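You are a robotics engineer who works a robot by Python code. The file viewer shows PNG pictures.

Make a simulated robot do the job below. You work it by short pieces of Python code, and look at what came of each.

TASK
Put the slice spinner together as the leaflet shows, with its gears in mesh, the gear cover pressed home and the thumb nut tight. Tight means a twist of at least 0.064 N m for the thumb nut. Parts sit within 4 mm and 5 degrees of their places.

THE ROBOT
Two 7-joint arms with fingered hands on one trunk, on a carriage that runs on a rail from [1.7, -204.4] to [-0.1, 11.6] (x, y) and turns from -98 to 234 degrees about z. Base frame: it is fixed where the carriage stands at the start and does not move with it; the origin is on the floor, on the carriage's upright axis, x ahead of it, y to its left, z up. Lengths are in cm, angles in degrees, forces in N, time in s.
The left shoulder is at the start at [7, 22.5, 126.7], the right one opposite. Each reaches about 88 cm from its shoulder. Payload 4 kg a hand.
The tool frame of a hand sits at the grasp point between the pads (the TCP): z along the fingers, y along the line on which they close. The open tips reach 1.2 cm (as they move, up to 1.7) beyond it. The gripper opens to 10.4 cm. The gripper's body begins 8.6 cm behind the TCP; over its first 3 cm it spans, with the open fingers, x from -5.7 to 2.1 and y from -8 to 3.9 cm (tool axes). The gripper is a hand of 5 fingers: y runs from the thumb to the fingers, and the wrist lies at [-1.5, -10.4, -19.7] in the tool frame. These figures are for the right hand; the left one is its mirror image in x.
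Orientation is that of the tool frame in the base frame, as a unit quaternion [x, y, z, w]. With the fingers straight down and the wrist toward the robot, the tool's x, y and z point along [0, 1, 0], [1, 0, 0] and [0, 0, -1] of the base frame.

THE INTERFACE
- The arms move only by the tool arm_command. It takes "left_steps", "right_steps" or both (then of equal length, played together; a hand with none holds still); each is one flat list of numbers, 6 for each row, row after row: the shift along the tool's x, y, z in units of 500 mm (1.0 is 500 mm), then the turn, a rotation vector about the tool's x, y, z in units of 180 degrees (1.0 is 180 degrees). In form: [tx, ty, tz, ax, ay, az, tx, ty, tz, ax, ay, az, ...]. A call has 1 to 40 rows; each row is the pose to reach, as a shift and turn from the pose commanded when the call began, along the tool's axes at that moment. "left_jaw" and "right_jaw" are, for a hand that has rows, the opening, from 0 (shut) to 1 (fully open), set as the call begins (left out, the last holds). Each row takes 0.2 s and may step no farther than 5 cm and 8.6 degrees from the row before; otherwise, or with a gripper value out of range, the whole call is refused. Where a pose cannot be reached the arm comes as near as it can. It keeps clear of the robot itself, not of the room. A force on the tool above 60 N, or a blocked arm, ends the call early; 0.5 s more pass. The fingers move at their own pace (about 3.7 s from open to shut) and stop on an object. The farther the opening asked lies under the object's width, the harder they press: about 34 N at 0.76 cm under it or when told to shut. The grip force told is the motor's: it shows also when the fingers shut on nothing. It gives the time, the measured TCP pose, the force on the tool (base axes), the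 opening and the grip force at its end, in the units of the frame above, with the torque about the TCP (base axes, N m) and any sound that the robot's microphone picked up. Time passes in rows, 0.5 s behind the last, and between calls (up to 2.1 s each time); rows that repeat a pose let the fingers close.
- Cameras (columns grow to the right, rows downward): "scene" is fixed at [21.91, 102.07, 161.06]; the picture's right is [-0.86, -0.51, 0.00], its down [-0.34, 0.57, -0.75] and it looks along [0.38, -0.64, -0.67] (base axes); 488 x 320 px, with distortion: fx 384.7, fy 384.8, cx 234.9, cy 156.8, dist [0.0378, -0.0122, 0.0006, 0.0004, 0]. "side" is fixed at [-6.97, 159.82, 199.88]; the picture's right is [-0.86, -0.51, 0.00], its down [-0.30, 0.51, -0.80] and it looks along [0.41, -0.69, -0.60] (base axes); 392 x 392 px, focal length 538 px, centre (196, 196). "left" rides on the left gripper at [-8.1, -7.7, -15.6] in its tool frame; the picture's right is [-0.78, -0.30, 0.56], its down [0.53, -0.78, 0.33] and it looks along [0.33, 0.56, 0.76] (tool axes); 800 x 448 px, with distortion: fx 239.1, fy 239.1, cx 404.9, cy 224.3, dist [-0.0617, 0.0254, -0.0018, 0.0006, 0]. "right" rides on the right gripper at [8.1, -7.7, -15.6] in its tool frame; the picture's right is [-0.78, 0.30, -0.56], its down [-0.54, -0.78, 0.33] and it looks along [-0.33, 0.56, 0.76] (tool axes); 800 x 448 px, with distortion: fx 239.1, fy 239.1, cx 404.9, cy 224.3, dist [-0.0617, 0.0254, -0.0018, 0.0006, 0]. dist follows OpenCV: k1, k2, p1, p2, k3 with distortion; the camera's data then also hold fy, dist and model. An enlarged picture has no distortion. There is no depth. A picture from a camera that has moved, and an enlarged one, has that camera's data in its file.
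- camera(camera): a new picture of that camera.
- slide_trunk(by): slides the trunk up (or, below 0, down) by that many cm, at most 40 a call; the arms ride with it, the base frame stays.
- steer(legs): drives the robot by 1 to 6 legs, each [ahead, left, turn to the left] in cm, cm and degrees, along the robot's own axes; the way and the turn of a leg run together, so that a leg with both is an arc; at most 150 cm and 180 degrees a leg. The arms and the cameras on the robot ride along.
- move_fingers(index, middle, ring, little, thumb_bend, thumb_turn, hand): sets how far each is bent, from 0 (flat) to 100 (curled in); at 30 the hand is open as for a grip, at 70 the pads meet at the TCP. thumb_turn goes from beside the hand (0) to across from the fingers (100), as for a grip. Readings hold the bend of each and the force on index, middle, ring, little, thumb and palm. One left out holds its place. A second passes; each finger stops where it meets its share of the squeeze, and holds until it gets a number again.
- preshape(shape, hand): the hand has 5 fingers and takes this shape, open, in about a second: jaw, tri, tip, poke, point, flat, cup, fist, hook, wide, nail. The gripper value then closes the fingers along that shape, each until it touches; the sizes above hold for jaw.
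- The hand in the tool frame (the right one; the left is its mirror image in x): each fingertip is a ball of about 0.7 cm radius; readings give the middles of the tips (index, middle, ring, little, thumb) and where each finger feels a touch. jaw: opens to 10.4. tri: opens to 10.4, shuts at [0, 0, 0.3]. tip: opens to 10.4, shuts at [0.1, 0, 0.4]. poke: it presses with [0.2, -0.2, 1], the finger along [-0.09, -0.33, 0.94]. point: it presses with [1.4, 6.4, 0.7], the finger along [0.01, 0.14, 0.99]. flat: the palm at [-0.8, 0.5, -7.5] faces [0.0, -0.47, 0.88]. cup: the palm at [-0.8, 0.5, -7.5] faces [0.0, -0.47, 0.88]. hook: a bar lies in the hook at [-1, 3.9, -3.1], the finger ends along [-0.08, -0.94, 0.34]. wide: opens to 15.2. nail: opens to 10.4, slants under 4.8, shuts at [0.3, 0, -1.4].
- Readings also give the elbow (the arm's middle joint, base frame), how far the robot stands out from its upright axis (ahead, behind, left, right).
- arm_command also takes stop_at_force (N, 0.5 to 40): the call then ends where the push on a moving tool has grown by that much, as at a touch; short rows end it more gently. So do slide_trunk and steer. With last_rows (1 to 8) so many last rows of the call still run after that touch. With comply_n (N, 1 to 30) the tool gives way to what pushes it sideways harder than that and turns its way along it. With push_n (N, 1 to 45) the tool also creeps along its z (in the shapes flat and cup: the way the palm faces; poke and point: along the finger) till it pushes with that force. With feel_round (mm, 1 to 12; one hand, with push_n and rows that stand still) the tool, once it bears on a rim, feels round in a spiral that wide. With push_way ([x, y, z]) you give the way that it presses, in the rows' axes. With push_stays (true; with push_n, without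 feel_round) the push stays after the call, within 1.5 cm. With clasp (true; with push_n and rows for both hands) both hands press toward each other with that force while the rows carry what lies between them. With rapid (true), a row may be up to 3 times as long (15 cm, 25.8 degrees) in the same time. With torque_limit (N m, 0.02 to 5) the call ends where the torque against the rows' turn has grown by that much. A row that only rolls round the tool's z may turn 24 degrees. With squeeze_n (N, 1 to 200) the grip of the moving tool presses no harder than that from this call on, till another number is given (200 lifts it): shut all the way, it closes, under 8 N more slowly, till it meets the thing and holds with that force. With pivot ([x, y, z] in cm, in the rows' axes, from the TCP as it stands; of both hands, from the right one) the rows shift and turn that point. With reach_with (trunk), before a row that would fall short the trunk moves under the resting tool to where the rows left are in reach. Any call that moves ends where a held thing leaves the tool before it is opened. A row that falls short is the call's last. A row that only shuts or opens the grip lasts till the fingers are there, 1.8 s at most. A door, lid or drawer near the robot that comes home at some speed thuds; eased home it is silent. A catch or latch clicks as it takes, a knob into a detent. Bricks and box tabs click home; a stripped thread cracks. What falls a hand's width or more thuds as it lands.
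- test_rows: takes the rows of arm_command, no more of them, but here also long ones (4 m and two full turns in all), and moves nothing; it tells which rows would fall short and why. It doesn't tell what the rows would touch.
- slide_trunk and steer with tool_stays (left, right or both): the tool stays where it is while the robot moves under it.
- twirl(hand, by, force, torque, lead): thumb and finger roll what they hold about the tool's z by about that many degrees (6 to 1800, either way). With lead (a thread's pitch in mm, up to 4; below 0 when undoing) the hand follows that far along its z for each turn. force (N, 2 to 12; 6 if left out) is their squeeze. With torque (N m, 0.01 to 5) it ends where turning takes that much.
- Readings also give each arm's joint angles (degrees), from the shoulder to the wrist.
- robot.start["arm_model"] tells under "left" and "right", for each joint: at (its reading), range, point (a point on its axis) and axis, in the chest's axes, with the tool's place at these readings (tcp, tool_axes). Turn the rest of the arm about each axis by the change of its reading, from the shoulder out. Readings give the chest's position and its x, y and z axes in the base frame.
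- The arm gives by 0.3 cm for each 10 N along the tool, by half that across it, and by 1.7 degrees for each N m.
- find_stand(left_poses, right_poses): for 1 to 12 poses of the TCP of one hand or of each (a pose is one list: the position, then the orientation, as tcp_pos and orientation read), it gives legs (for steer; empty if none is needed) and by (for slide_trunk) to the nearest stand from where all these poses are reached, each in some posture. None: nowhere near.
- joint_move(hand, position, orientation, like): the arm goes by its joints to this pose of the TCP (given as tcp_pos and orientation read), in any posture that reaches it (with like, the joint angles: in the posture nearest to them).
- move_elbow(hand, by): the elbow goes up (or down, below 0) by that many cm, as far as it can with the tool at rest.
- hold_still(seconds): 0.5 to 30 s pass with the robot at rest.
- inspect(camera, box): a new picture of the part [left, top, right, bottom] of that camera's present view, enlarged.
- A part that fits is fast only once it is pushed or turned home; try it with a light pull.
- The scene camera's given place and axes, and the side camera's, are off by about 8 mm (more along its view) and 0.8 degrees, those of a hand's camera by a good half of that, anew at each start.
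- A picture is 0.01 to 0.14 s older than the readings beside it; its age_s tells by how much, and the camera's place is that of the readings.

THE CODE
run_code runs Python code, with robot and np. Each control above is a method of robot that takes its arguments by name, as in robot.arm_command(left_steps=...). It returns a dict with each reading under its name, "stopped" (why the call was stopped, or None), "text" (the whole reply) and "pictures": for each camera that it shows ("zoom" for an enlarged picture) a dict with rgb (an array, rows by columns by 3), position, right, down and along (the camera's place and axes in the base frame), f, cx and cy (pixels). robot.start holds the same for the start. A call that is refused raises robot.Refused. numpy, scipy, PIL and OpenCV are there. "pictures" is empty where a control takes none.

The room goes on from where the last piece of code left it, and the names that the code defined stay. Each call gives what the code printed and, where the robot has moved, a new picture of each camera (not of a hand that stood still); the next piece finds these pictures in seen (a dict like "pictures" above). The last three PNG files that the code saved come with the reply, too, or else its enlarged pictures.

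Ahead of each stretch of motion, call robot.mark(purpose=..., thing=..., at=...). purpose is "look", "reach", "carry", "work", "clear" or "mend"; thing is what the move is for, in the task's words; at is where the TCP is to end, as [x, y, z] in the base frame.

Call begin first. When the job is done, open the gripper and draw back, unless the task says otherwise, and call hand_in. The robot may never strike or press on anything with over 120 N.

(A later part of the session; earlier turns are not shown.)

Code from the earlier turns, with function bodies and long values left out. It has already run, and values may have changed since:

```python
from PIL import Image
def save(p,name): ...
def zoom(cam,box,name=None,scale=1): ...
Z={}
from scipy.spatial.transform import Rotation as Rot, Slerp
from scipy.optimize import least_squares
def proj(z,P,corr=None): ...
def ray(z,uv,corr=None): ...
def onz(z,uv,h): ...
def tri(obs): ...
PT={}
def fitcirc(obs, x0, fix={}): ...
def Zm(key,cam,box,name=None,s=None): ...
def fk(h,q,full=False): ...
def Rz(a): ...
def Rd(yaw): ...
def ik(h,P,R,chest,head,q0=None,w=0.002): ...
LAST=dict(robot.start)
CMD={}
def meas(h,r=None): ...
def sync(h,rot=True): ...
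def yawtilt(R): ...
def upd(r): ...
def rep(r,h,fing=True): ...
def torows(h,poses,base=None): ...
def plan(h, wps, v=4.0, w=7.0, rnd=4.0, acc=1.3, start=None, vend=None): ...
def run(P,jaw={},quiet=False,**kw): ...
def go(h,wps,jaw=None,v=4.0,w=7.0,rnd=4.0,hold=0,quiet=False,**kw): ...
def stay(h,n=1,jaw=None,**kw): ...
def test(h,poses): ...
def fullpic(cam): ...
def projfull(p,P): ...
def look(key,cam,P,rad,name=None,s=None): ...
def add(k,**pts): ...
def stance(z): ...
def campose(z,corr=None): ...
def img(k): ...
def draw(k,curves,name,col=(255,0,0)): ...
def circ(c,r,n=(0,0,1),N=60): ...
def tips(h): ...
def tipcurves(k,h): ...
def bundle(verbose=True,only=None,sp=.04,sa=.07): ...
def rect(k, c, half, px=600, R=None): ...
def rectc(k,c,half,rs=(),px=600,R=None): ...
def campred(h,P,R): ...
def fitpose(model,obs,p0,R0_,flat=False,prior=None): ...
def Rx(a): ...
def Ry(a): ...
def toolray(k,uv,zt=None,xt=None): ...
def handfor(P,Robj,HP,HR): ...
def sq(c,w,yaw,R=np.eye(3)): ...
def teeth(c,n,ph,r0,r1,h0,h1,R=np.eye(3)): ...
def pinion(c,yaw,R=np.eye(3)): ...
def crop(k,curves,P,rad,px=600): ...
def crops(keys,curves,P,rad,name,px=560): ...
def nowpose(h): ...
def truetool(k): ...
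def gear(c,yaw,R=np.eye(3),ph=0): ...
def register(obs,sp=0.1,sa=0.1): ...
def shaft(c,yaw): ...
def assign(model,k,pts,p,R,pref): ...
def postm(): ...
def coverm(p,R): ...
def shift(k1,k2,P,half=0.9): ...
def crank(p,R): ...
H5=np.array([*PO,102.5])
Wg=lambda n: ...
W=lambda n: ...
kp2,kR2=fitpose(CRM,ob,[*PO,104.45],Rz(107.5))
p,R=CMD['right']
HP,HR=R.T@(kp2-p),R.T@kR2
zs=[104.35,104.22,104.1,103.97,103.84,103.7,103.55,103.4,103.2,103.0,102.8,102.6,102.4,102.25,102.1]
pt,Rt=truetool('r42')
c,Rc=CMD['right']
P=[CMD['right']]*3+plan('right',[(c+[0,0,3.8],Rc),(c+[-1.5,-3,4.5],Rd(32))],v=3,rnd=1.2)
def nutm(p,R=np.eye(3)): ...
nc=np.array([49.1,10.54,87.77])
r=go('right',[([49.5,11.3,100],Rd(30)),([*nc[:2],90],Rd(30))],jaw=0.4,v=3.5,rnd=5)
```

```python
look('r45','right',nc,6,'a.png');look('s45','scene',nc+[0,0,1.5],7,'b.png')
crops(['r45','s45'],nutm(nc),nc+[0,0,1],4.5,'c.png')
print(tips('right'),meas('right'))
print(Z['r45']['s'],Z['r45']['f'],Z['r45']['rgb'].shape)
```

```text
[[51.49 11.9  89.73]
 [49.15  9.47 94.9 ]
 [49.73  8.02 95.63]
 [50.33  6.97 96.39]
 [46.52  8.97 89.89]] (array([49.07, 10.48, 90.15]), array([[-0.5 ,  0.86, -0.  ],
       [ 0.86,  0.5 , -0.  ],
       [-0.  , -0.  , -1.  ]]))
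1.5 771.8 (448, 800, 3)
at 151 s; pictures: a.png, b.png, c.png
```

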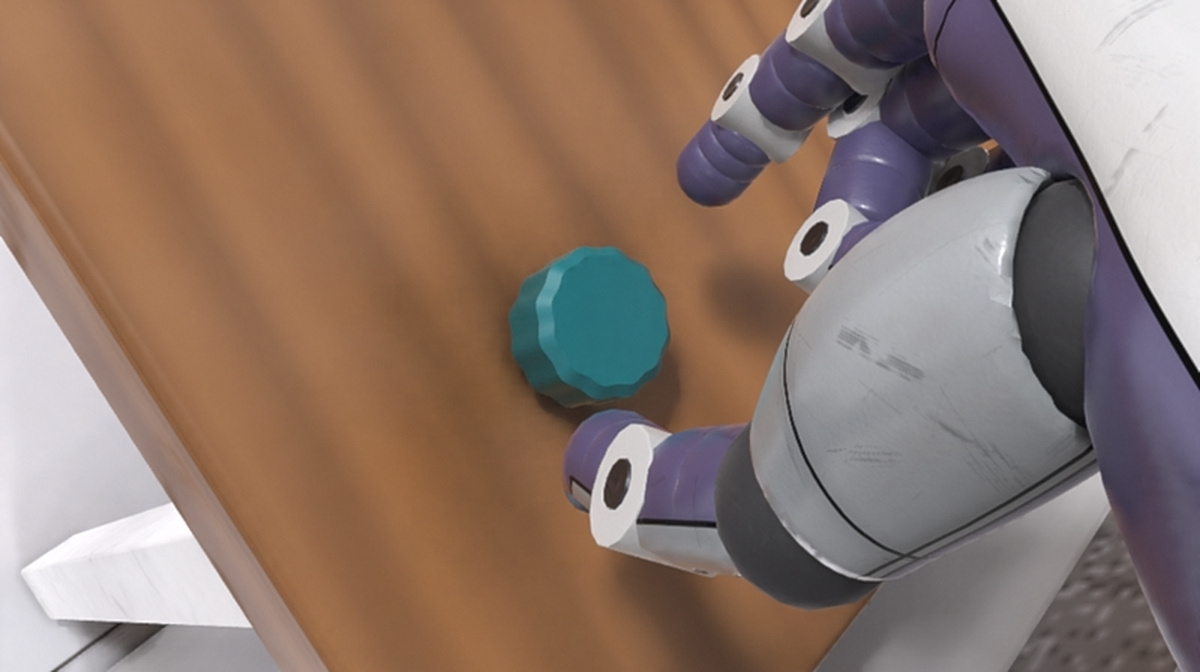

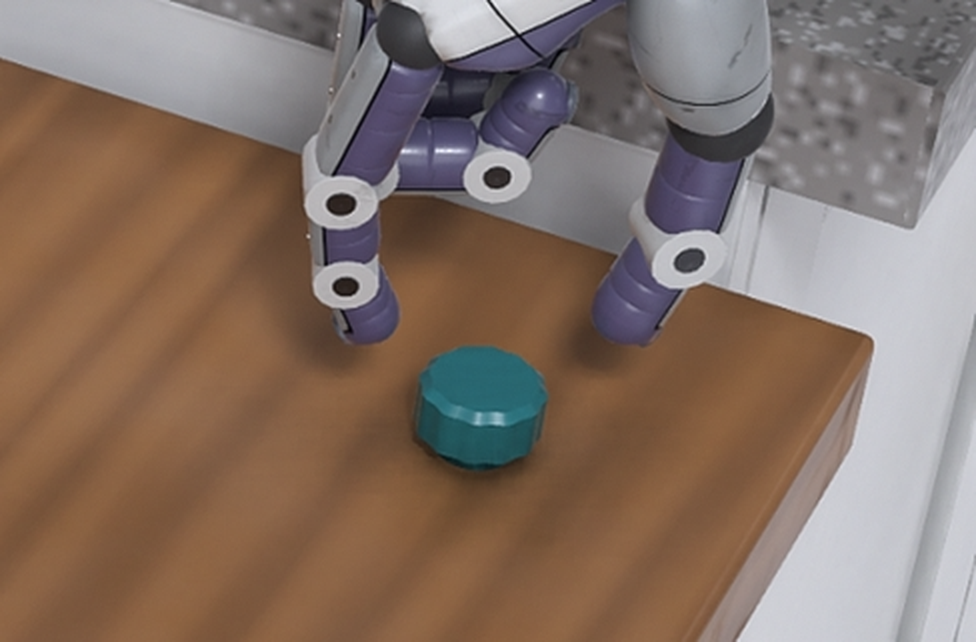

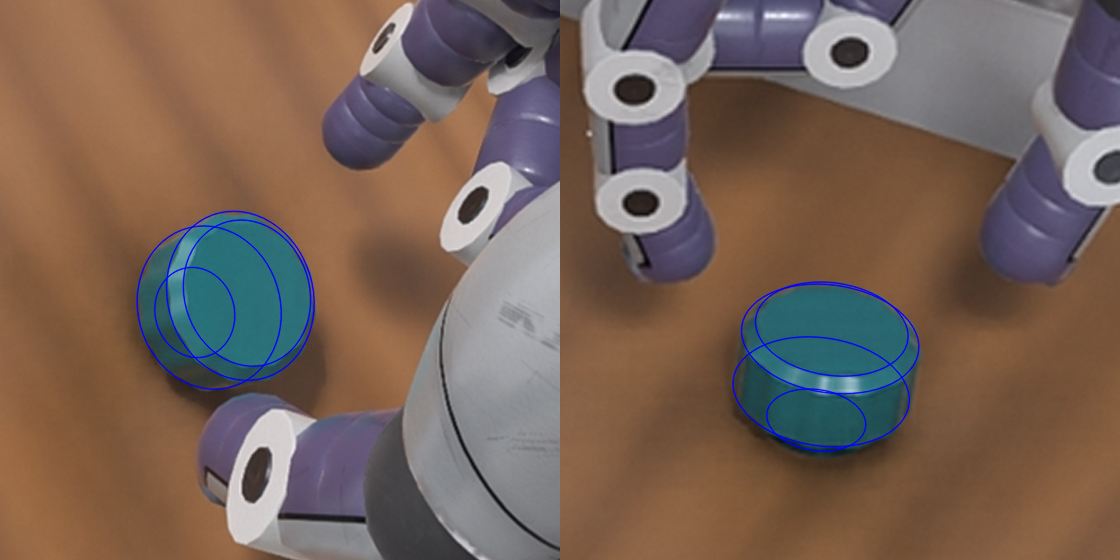

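```python
print(proj('r45',nc),proj('s45',nc))
register({'r45':{tuple(nc):(608,323)}})
p,R=truetool('r45');print(p,yawtilt(R), LAST['right_fingertips'])
T=p+np.array(LAST['right_fingertips'])@R.T
print(T[[0,4]],T[[0,4]].mean(0))
print(proj('r45',T[[0,4]]),proj('s45',T[[0,4]]))
print(tri({'r45':(711,173),'s45':(370,316)}),tri({'r45':(609,454),'s45':(624,312)}))
```

```text
[610.14 317.25] [484.04 377.75]
reg ['r45'] [ 0.03 -0.08  0.02  0.03  0.01  0.  ] [ 0.07 -0.19]
[49.08 10.43 90.  ] (np.float64(30.28), array([-0.18, -0.16])) [[0.01, 2.81, 0.41], [-0.92, -0.45, -4.75], [-2.47, -0.69, -5.47], [-3.68, -0.69, -6.23], [-0.02, -2.96, 0.27]]
[[51.5  11.86 89.58]
 [46.53  8.92 89.74]] [49.02 10.39 89.66]
[[709.57 174.95]
 [611.59 474.22]] [[370.41 311.24]
 [632.65 305.4 ]]
[51.52 11.89 89.52] [46.65  9.2  89.72]
at 151 s; pictures: none, as the robot has not moved
```

```python
robot.mark(purpose='reach',thing='thumb nut',at=[49.11,10.59,87.4])
go('right',[((49.11,10.59,87.4),Rd(30))],v=1.2,stop_at_force=5)
stay('right',3,jaw=0.0,squeeze_n=8)
look('r46','right',nc,4,'a.png');look('s46','scene',nc+[0,0,1.5],7,'b.png')
crops(['r46','s46'],nutm(nc),nc+[0,0,0],3.5,'c.png')
```

```text
t 152.4 stop: None | right [49.08 10.47 87.63] (np.float64(30.16), array([-0.16, -0.04])) F [-1.0, 0.4, -0.9] M [-0.01, 0.02, 0.02] gap 4.03 grip 0.1
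  ff [0.0, 0.0, 0.0, 0.1, 0.0, 0.1] bend [53.0, 93.0, 95.0, 96.0, 54.0, 100.0] tips [[0.01, 2.81, 0.41], [-0.92, -0.45, -4.75], [-2.47, -0.69, -5.47], [-3.68, -0.69, -6.23], [-0.02, -2.96, 0.27]] 
  q [67.9, 33.2, -99.6, 110.4, -150.3, 58.8, -111.9] elbow [36.06, -26.48, 115.47] chest [-0.19, 11.11, 126.75]
  extra {"right joints allow a turn about the tool's z of": [350.0, -40.0]}
t 154.4 stop: None | right [49.1  10.47 87.64] (np.float64(30.16), array([-0.16, -0.04])) F [-0.8, 0.2, 0.3] M [0.01, 0.01, 0.01] gap 1.93 grip 8.4
  ff [8.1, 0.0, 0.0, 0.0, 8.1, 0.1] bend [62.0, 99.0, 100.0, 100.0, 61.0, 100.0] tips [[0.11, 1.59, 0.43], [-0.83, -0.36, -5.59], [-2.51, -0.64, -6.36], [-3.67, -0.62, -6.67], [-0.08, -2.1, 0.29]] 
  q [67.9, 33.2, -99.5, 110.4, -150.4, 58.8, -112.0] elbow [36.06, -26.48, 115.47] chest [-0.19, 11.11, 126.75]
  extra {'left_mean force': [0.05, -0.04, -0.1], 'right_mean force': [-0.03, 0.1, 0.09], 'right_touch': [[0.09, 1.11, 0.34], None, None, None, [-0.01, -1.49, 0.28]], "right joints allow a turn about the tool's z of": [350.0, -40.0]}
at 154 s; pictures: scene, right, side, a.png, b.png, c.png
```

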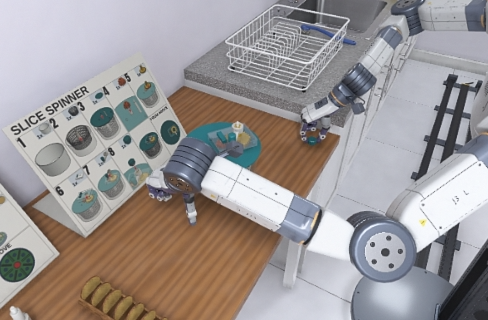

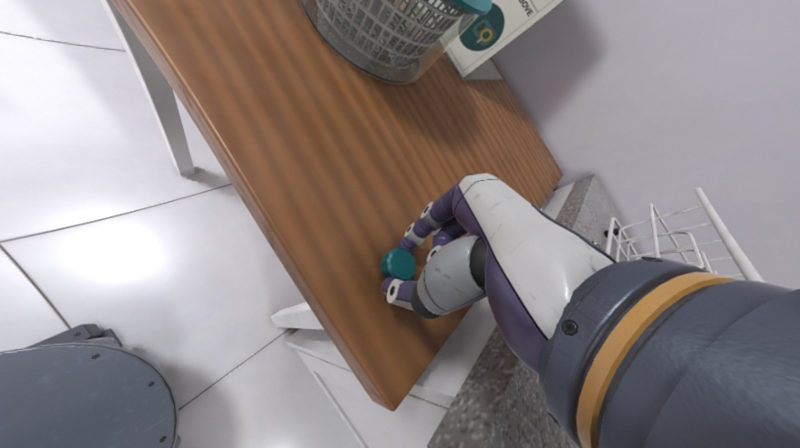

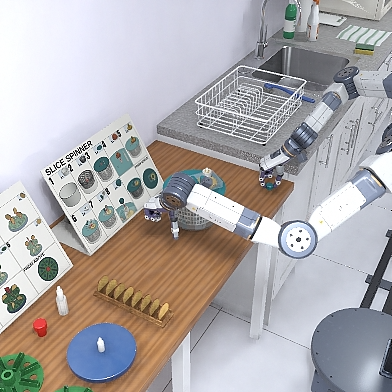

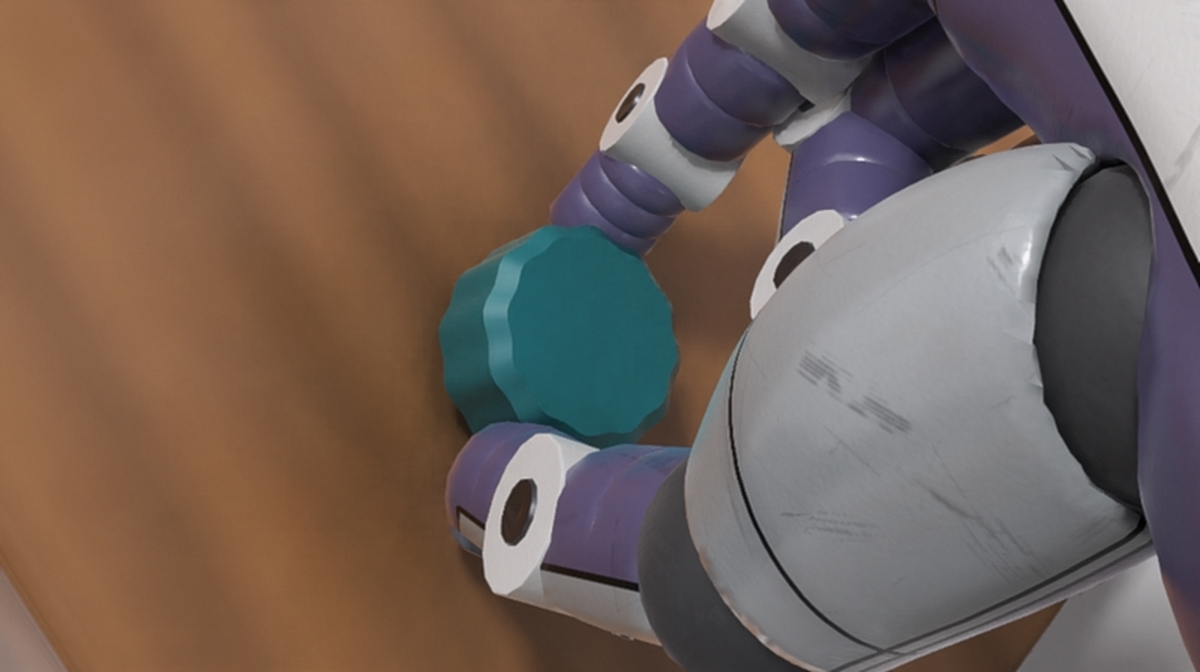

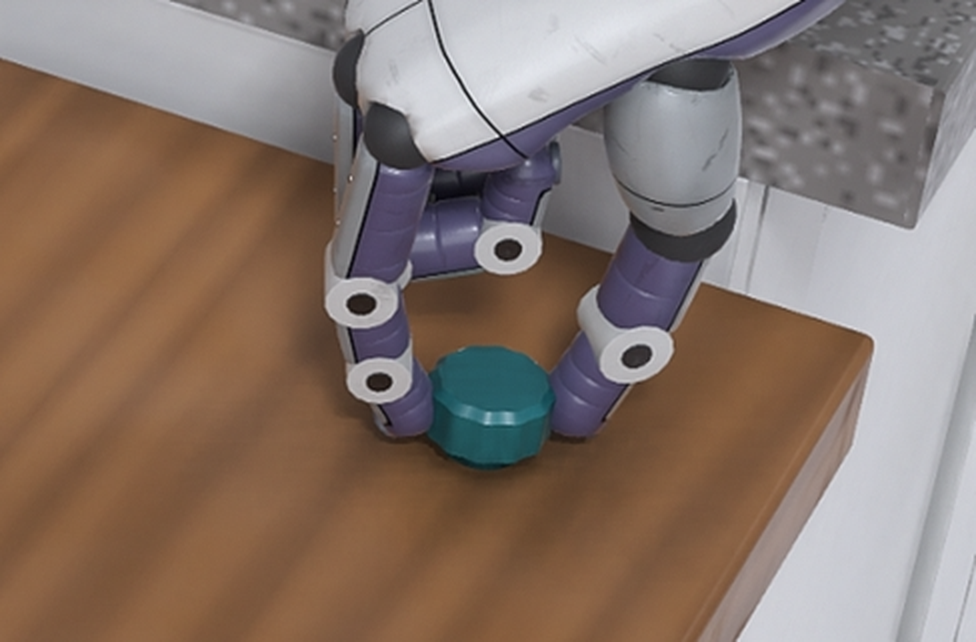

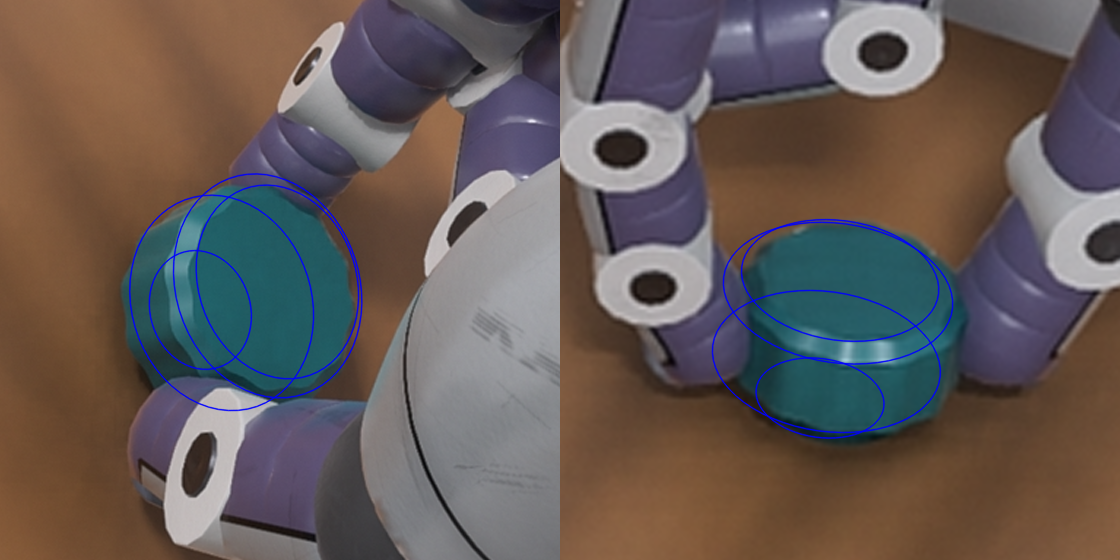

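```python
tgt=(62.35,33.39,106.2)
P=plan('right',[((49.11,10.59,95),Rd(30)),((58,26,109.5),Rd(30)),((62.35,33.39,109.5),Rd(30)),(tgt,Rd(30))],v=3.0,rnd=4,acc=0.9)
print(len(P));print(np.array([p for p,_ in P]).round(1)[-9:])
test('right',P)
robot.mark(purpose='carry',thing='thumb nut',at=[62.35,33.39,105.0])
run({'right':P})
look('r47','right',(62.16,33.28,104.8),4,'a.png');look('s47','scene',(62.16,33.28,104.0),6,'b.png');look('r47w','right',(62.16,33.28,102),9,'c.png')
```

```text
18
[[ 55.8  22.2 105.9]
 [ 56.9  24.1 107.7]
 [ 58.2  26.3 108.9]
 [ 59.6  28.7 109.5]
 [ 61.   31.1 109.4]
 [ 62.1  32.9 108.9]
 [ 62.4  33.4 107.5]
 [ 62.4  33.4 106.6]
 [ 62.4  33.4 106.2]]
every row is in reach
right fingertips at the last pose, as now bent (base frame): [[63.7, 34.3, 105.9], [62.5, 32.5, 111.9], [63.0, 30.9, 112.6], [63.7, 29.9, 113.1], [60.5, 32.3, 106.0]]
t 158.3 stop: None | right [ 62.36  33.29 106.21] (np.float64(29.84), array([ 0.2 , -0.11])) F [0.1, 1.0, -0.9] M [0.01, 0.01, -0.02] gap 1.93 grip 8.0
  ff [7.8, 0.1, 0.1, 0.1, 7.8, 0.0] bend [62.0, 100.0, 100.0, 100.0, 61.0, 100.0] tips [[0.11, 1.59, 0.43], [-0.87, -0.26, -5.93], [-2.51, -0.35, -6.56], [-3.73, -0.53, -7.11], [0.13, -2.12, 0.29]] 
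  q [87.7, -8.5, -87.7, 58.3, -119.0, 63.5, -134.3] elbow [41.09, -2.59, 125.51] chest [-0.18, 11.12, 126.75]
  extra {'right_touch': [[0.05, 1.22, 0.44], None, None, None, [0.08, -1.51, 0.29]], "right joints allow a turn about the tool's z of": [40.0, -20.0]}
at 158 s; pictures: scene, right, side, a.png, b.png, c.png
```

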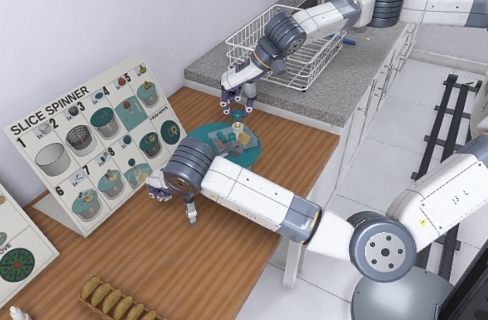

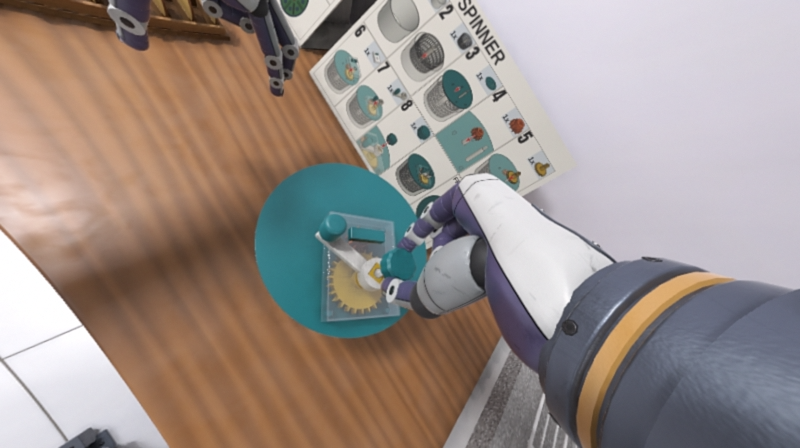

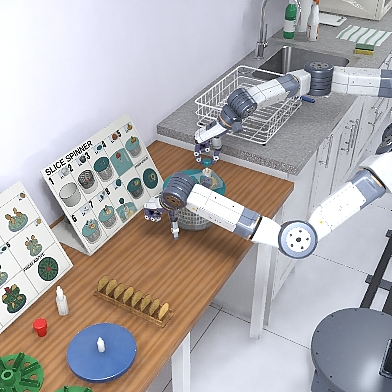

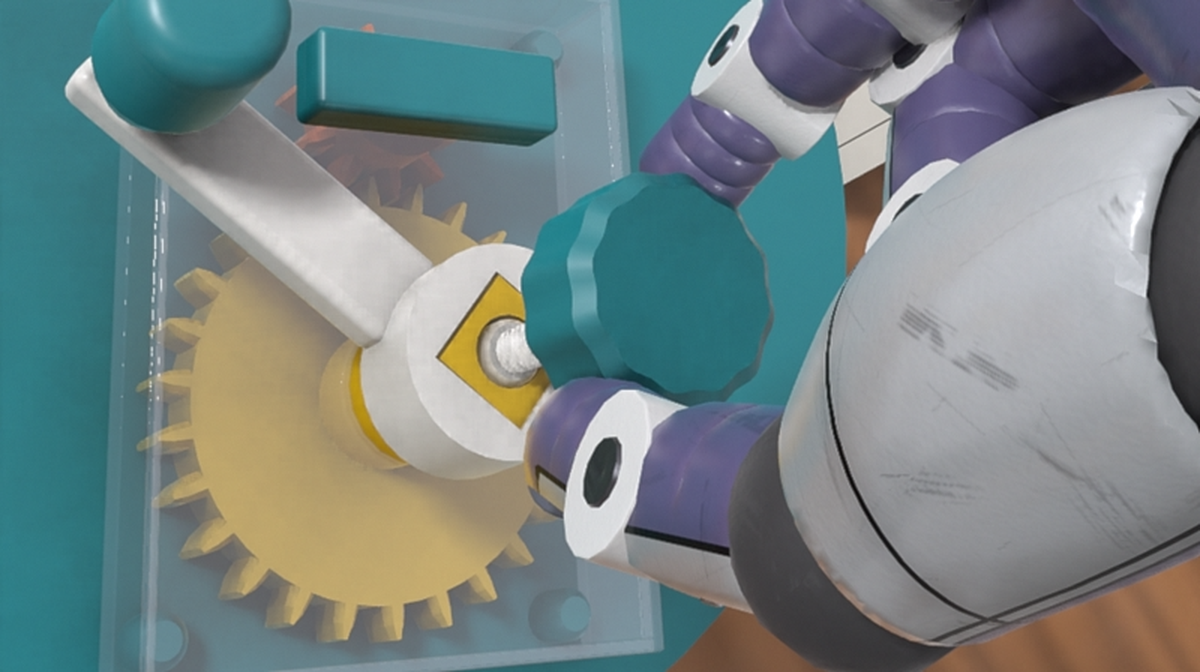

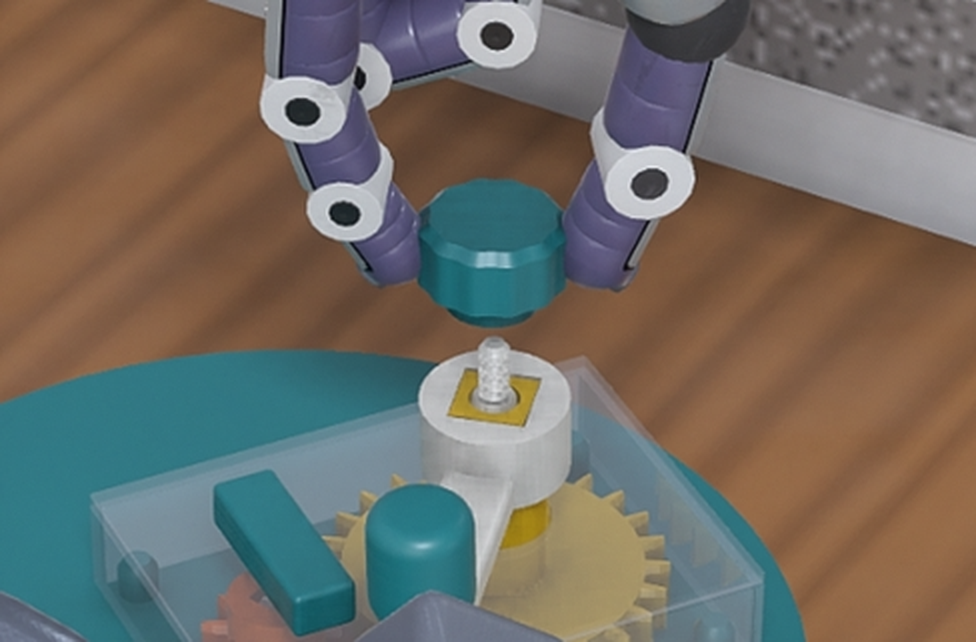

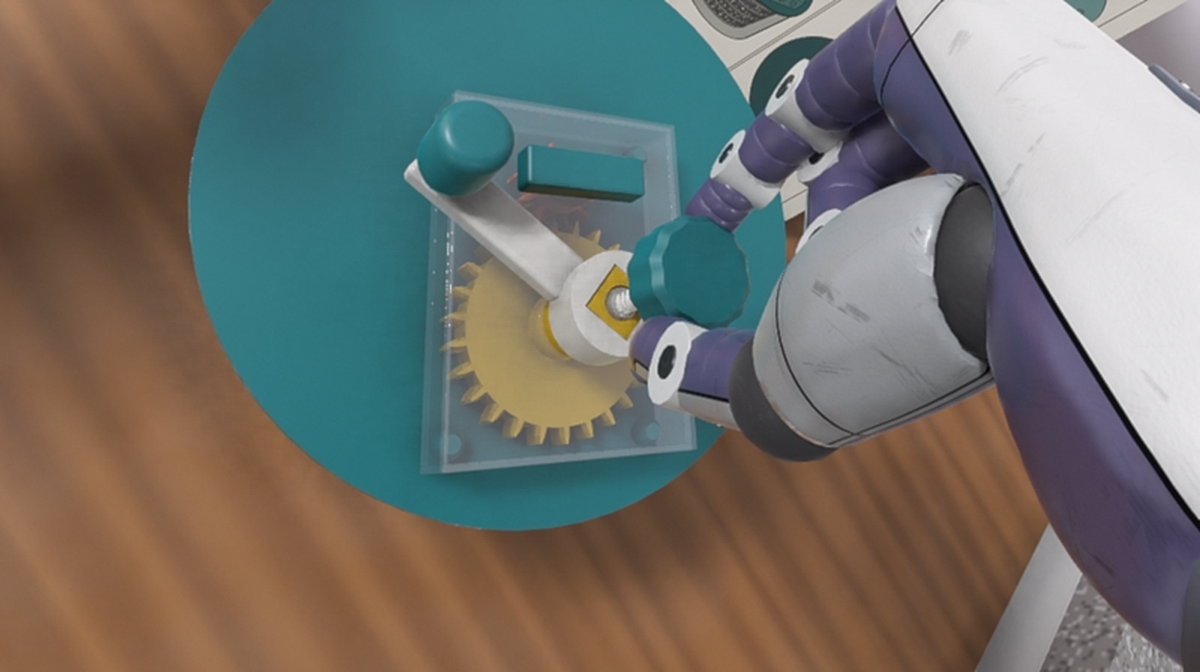

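```python
SH=(62.16,33.28,102.4)
print(proj('r47',SH),proj('s47',SH),proj('s47',PT['Mpt']))
print(tri({'r47':(510,351),'s47':(494,398)}),tri({'r47':(681,291),'s47':(493,217)}))
look('s47z','scene',(62.16,33.28,104.6),3.0,'b.png')
look('d47z','side',(62.16,33.28,104.6),4.0,'d.png')
n0=tri({'r47':(681,291),'s47':(493,217)})
crops(['r47','s47z'],nutm(n0)+[circ(np.array(SH),0.5),circ(PT['Mpt'],0.25),circ(np.array(SH)-[0,0,.1],1.5)],(62.16,33.28,104.8),3.0,'c.png',px=750)
```

```text
[514.72 356.93] [493.54 391.82] [493.74 341.68]
[ 62.13  33.37 102.35] [ 62.18  33.34 106.45]
at 158 s; pictures: b.png, d.png, c.png
```

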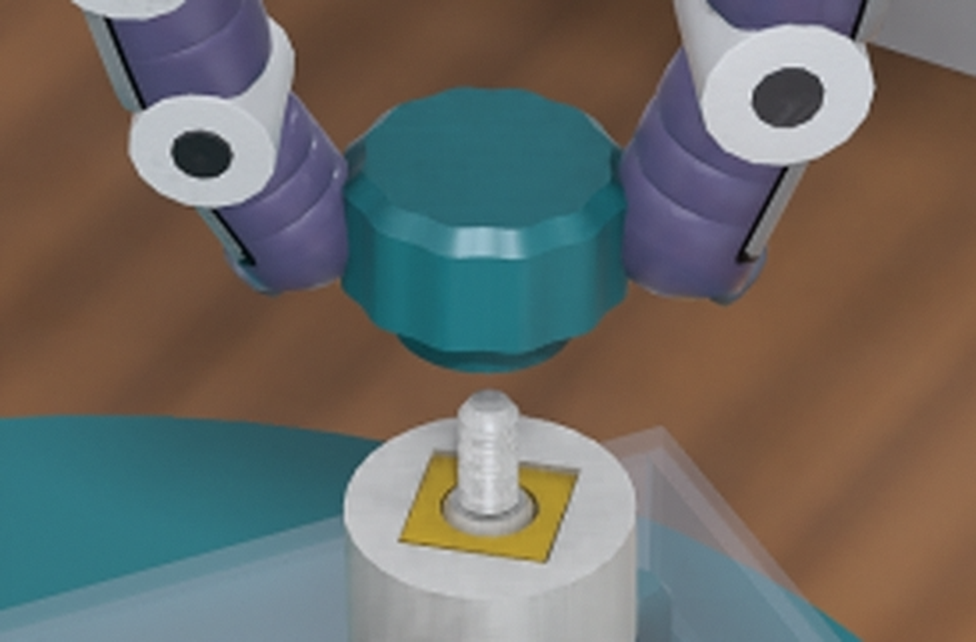

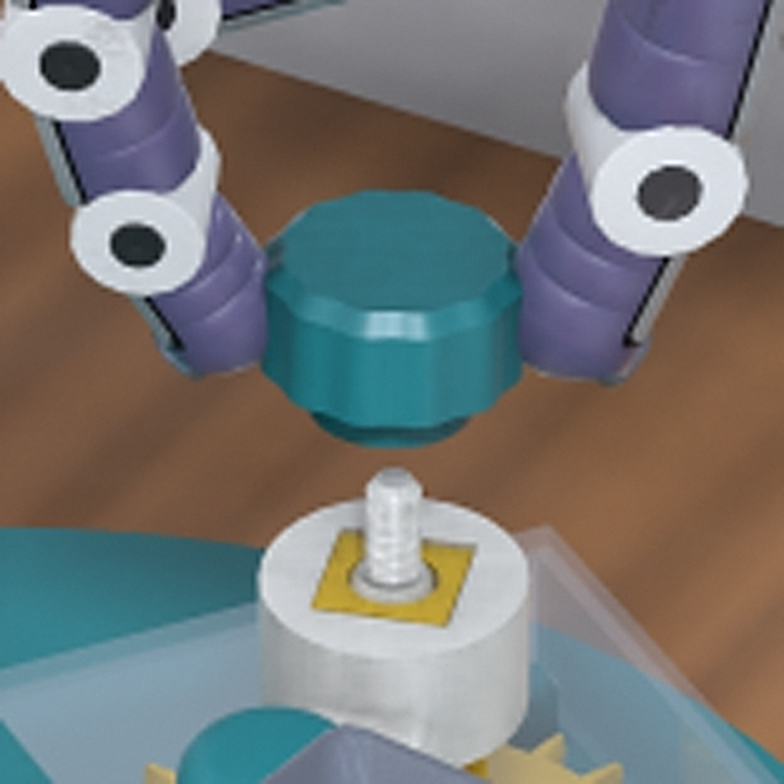

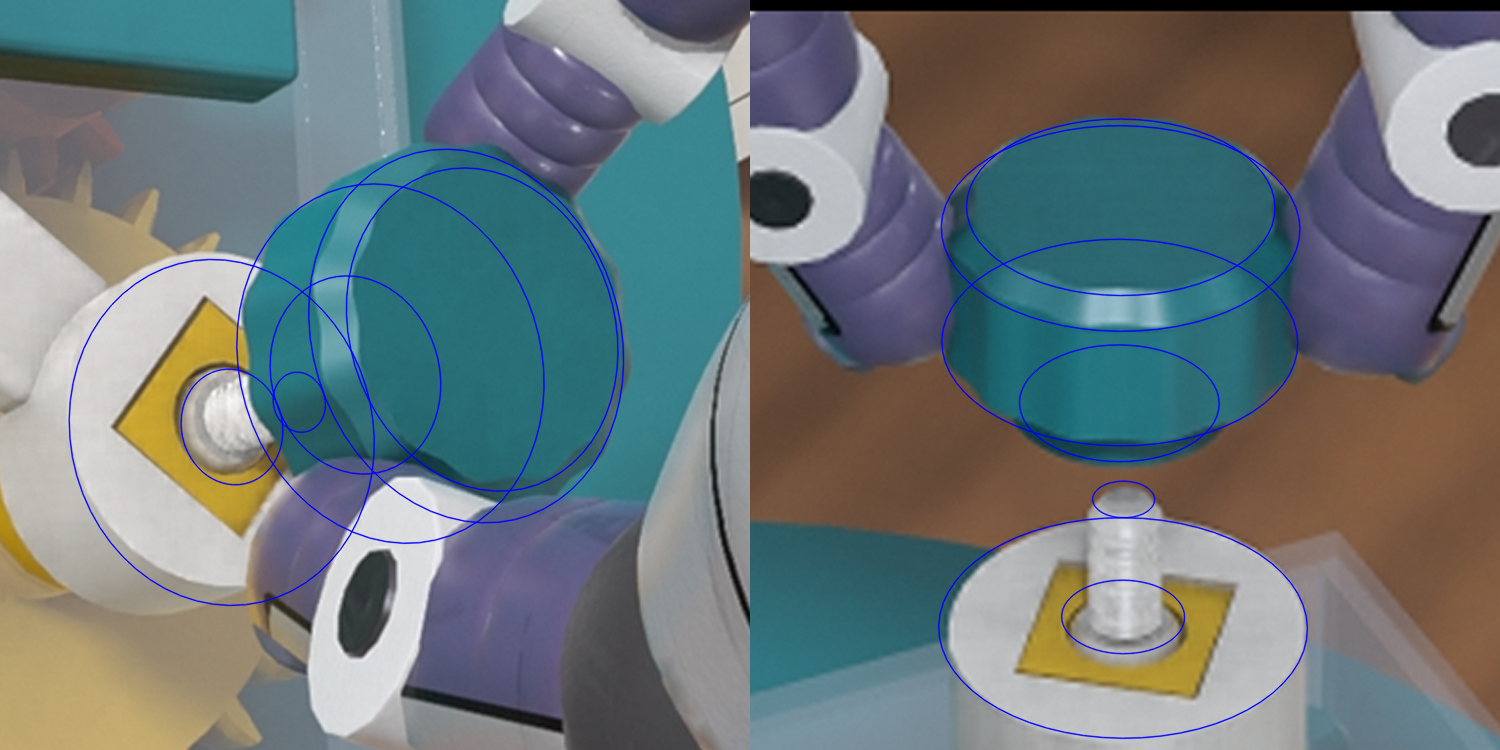

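```python
look('r47z','right',(62.18,33.34,105.7),2.2,'a.png')
def enh(name,out,lo,hi,ch=1):
    im=np.array(Image.open(name)).astype(float)[:,:,ch]
    Image.fromarray(np.clip((im-lo)/(hi-lo)*255,0,255).astype(np.uint8)).save(out)
enh('a.png','a2.png',60,150);enh('b.png','b2.png',70,150)
```

```text
at 158 s; pictures: a.png, a2.png, b2.png
```

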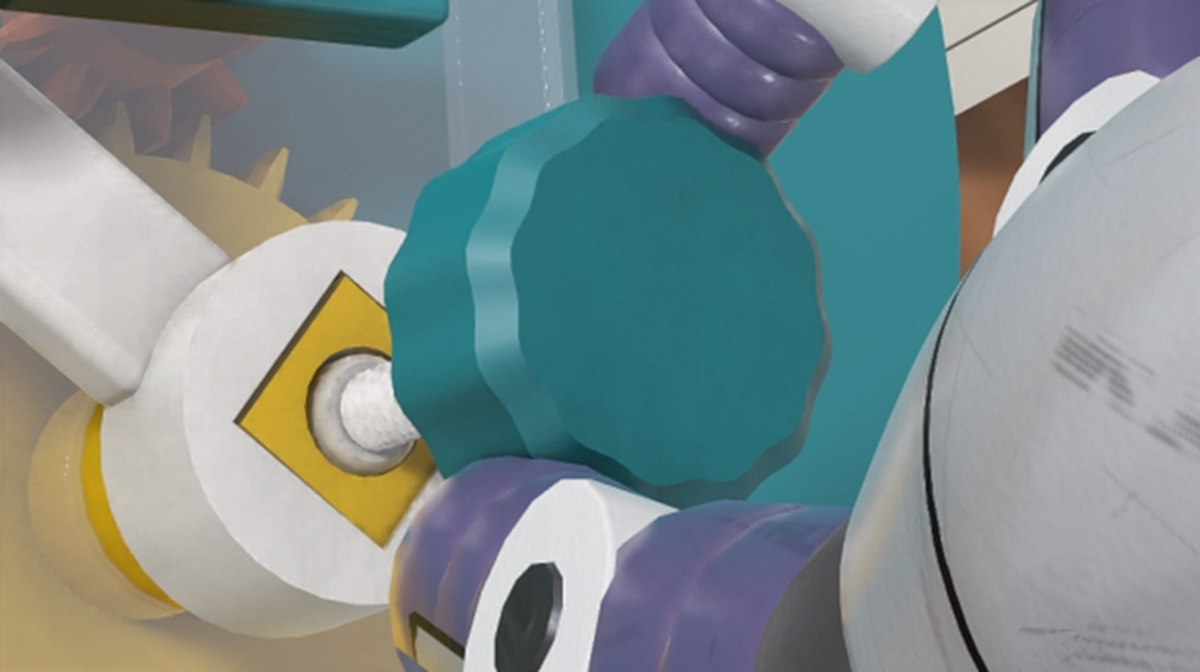

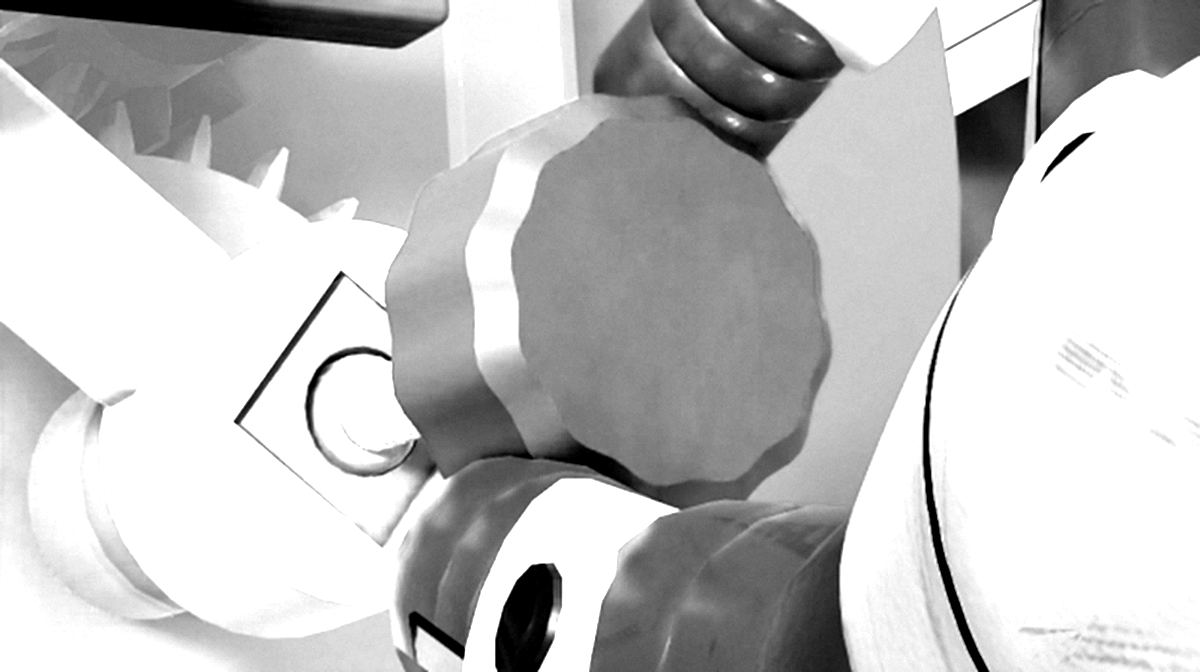

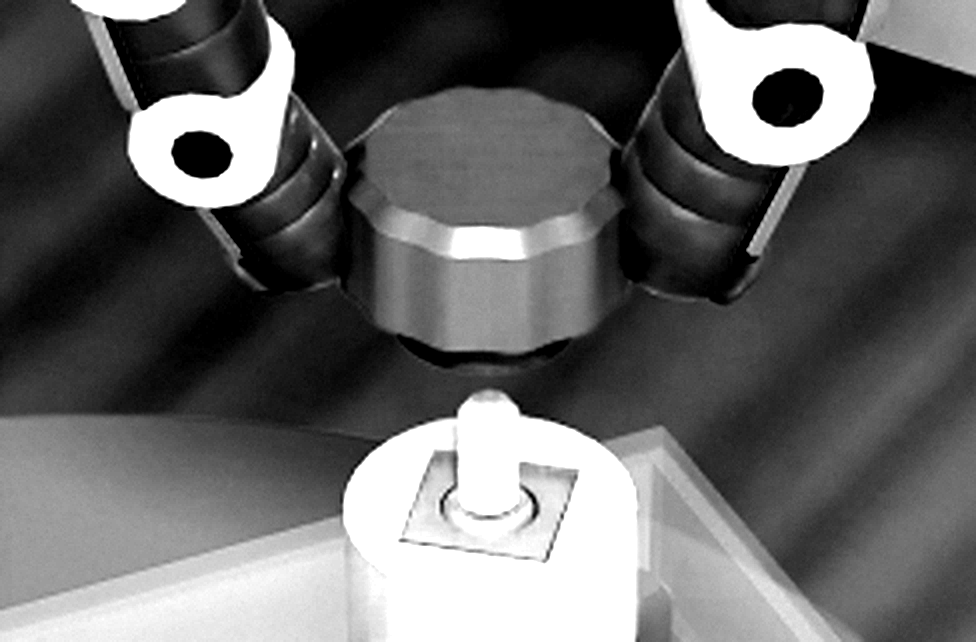

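```python
ob={'r47z':{0:[(612,117),(546,163),(512,248),(521,352),(572,437),(650,484),(733,479),(797,427),(826,344),(813,250)],
            1:[(581,97),(506,150),(466,251),(477,364),(806,443),(832,352),(675,97)],2:[(424,184),(385,280),(394,388)]},
    's47z':{0:[(456,226),(520,228),(577,213),(610,183),(396,207),(455,89),(520,90)],1:[(452,257),(524,259),(590,240),(383,235)],2:[(452,349),(524,351),(590,333),(383,329)]}}
def nutfit(ob,p0):
    def res(x):
        R=Rot.from_rotvec(np.radians([x[3],x[4],0])).as_matrix()@Rz(x[5]);a=np.radians(15+30*np.arange(12));o=[]
        for k,d in ob.items():
            for lv,pts in d.items():
                r=[x[6],x[7],x[7]][lv];z=[0,x[8],x[9]][lv]
                U=proj(k,x[:3]+np.c_[r*np.cos(a),r*np.sin(a),np.full(12,z)]@R.T)
                for q in pts: o.append(U[np.argmin(np.linalg.norm(U-q,axis=1))]-q)
        return np.concatenate(o)
    r=least_squares(res,[*p0,0,0,0,1.27,1.46,-.2,-1.3],loss='soft_l1',f_scale=2);x=r.x
    R=Rot.from_rotvec(np.radians([x[3],x[4],0])).as_matrix()
    print(x,np.abs(r.fun).max(),'lean',np.degrees(R[:2,2]));return x[:3],R
Np,NR=nutfit(ob,n0);print('bottom centre',Np-1.9*NR[:,2])
print('hole ring',tri({'r47z':(364,411),'s47z':(489,508)}),'stud base',tri({'r47z':(376,408),'s47z':(489,502)}))
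print('sq corners',tri({'r47z':(235,421),'s47z':(547,563)}),tri({'r47z':(341,270),'s47z':(399,541)}),tri({'r47z':(385,548),'s47z':(581,469)}))
print('tip',onz('s47z',np.array([(489,401)]),103.57))
```

```text
[ 62.17  33.38 106.56   0.15  -1.28  -0.76   1.23   1.43  -0.2   -1.32] 12.748172337383835 lean [-1.28 -0.15]
bottom centre [ 62.21  33.38 104.66]
hole ring [ 62.12  33.38 102.36] stud base [ 62.16  33.35 102.42]
sq corners [ 61.15  33.9  102.39] [ 62.57  34.35 102.41] [ 61.58  32.48 102.48]
tip [[ 62.14  33.28 103.57]]
at 158 s; pictures: none, as the robot has not moved
```

```python
xy=np.array([62.35,33.39])-[0.06,0.04]
zs=[105.9,105.6,105.35,105.2,105.1,105.0,104.9,104.8,104.7,104.6]
r=run({'right':[(np.r_[xy,z],Rd(30)) for z in zs]},stop_at_force=2.5)
look('r48','right',(62.16,33.28,104.5),3,'a.png');look('s48','scene',(62.16,33.28,104.6),3.0,'b.png')
print(CMD['right'][0])
```

```text
t 160.6 stop: None | right [ 62.38  33.28 104.8 ] (np.float64(29.84), array([ 0.1 , -0.06])) F [-0.4, -0.6, -0.2] M [0.0, 0.01, 0.01] gap 1.93 grip 7.7
  ff [7.8, 0.1, 0.0, 0.1, 7.8, 0.1] bend [62.0, 100.0, 100.0, 100.0, 61.0, 100.0] tips [[0.11, 1.59, 0.43], [-0.87, -0.26, -5.93], [-2.51, -0.35, -6.56], [-3.73, -0.53, -7.11], [0.13, -2.12, 0.29]] 
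  q [86.4, -8.4, -88.7, 58.3, -119.9, 62.2, -133.6] elbow [40.77, -2.38, 124.83] chest [-0.18, 11.12, 126.75]
  extra {'right_touch': [[0.11, 1.22, 0.44], None, None, None, [0.03, -1.43, 0.35]], "right joints allow a turn about the tool's z of": [40.0, -20.0]}
[ 62.29  33.35 104.6 ]
at 161 s; pictures: scene, right, side, a.png, b.png
```

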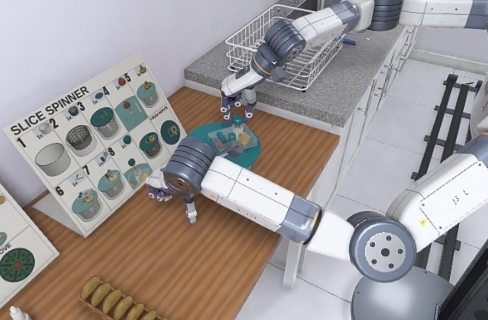

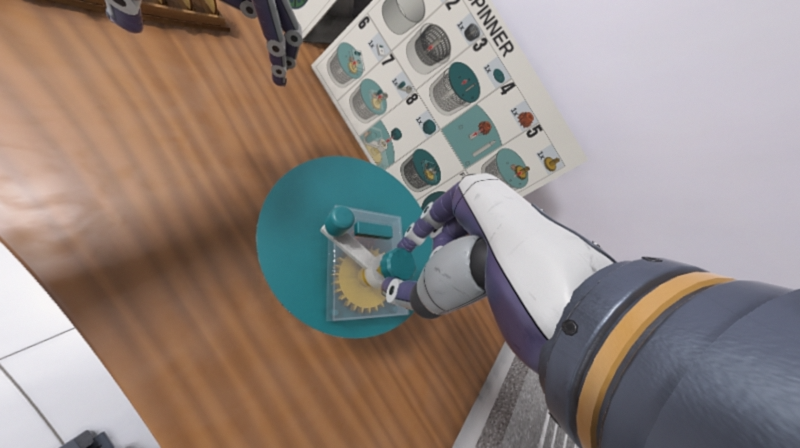

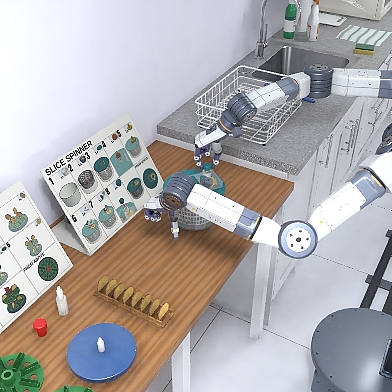

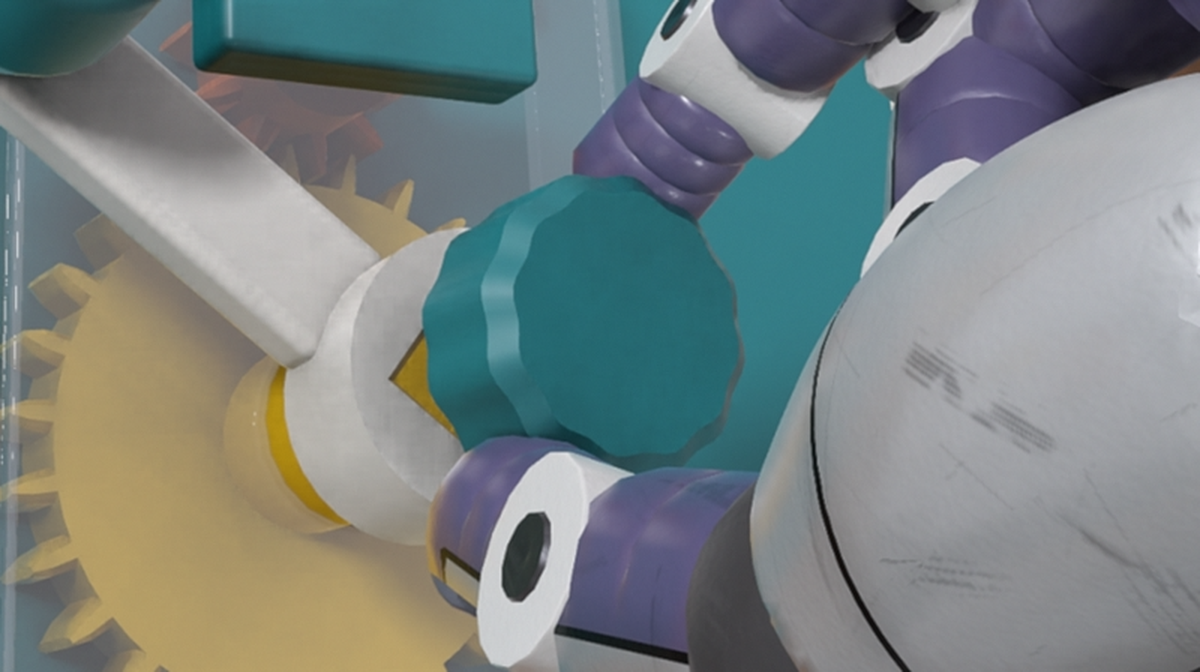

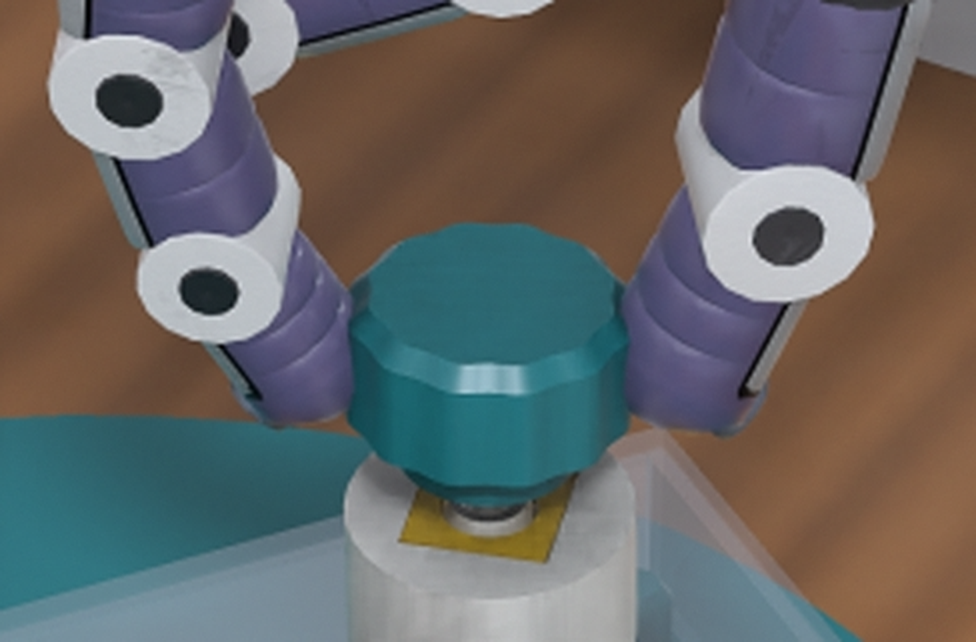

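```python
zs=np.arange(104.53,103.95,-0.07)
r=run({'right':[(np.r_[xy,z],Rd(30)) for z in zs]},stop_at_force=2.5)
look('r49','right',(62.16,33.28,104.5),3,'a.png');look('s49','scene',(62.16,33.28,104.6),3.0,'b.png')
print(CMD['right'][0])
```

```text
t 162.5 stop: stopped in row 7 (right hand): the force on the tool changed by as much as was asked; the commanded pose now lies on the row's line, as far along as the tool got | right [ 62.32  33.38 104.43] (np.float64(29.84), array([ 0.26, -0.02])) F [-0.3, -0.2, 0.8] M [0.02, -0.02, -0.01] gap 1.93 grip 7.7
  ff [8.1, 0.0, 0.1, 0.0, 8.7, 0.1] bend [61.0, 100.0, 100.0, 100.0, 61.0, 100.0] tips [[-0.02, 1.63, 0.39], [-0.87, -0.26, -5.93], [-2.51, -0.35, -6.56], [-3.73, -0.53, -7.11], [0.14, -2.02, 0.34]] 
  q [86.2, -8.4, -88.9, 58.2, -120.0, 62.0, -133.5] elbow [40.77, -2.38, 124.83] chest [-0.21, 11.1, 126.75]
  extra {'right_touch': [[-0.01, 1.23, 0.36], None, None, None, [0.04, -1.52, 0.33]], "right joints allow a turn about the tool's z of": [40.0, -20.0], 'stopped in row 7 (right hand)': "the force on the tool changed by as much as was asked; the commanded pose now lies on the row's line, as far along as the tool got"}
[ 62.32  33.38 104.43]
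at 162 s; pictures: scene, side, a.png, b.png
```

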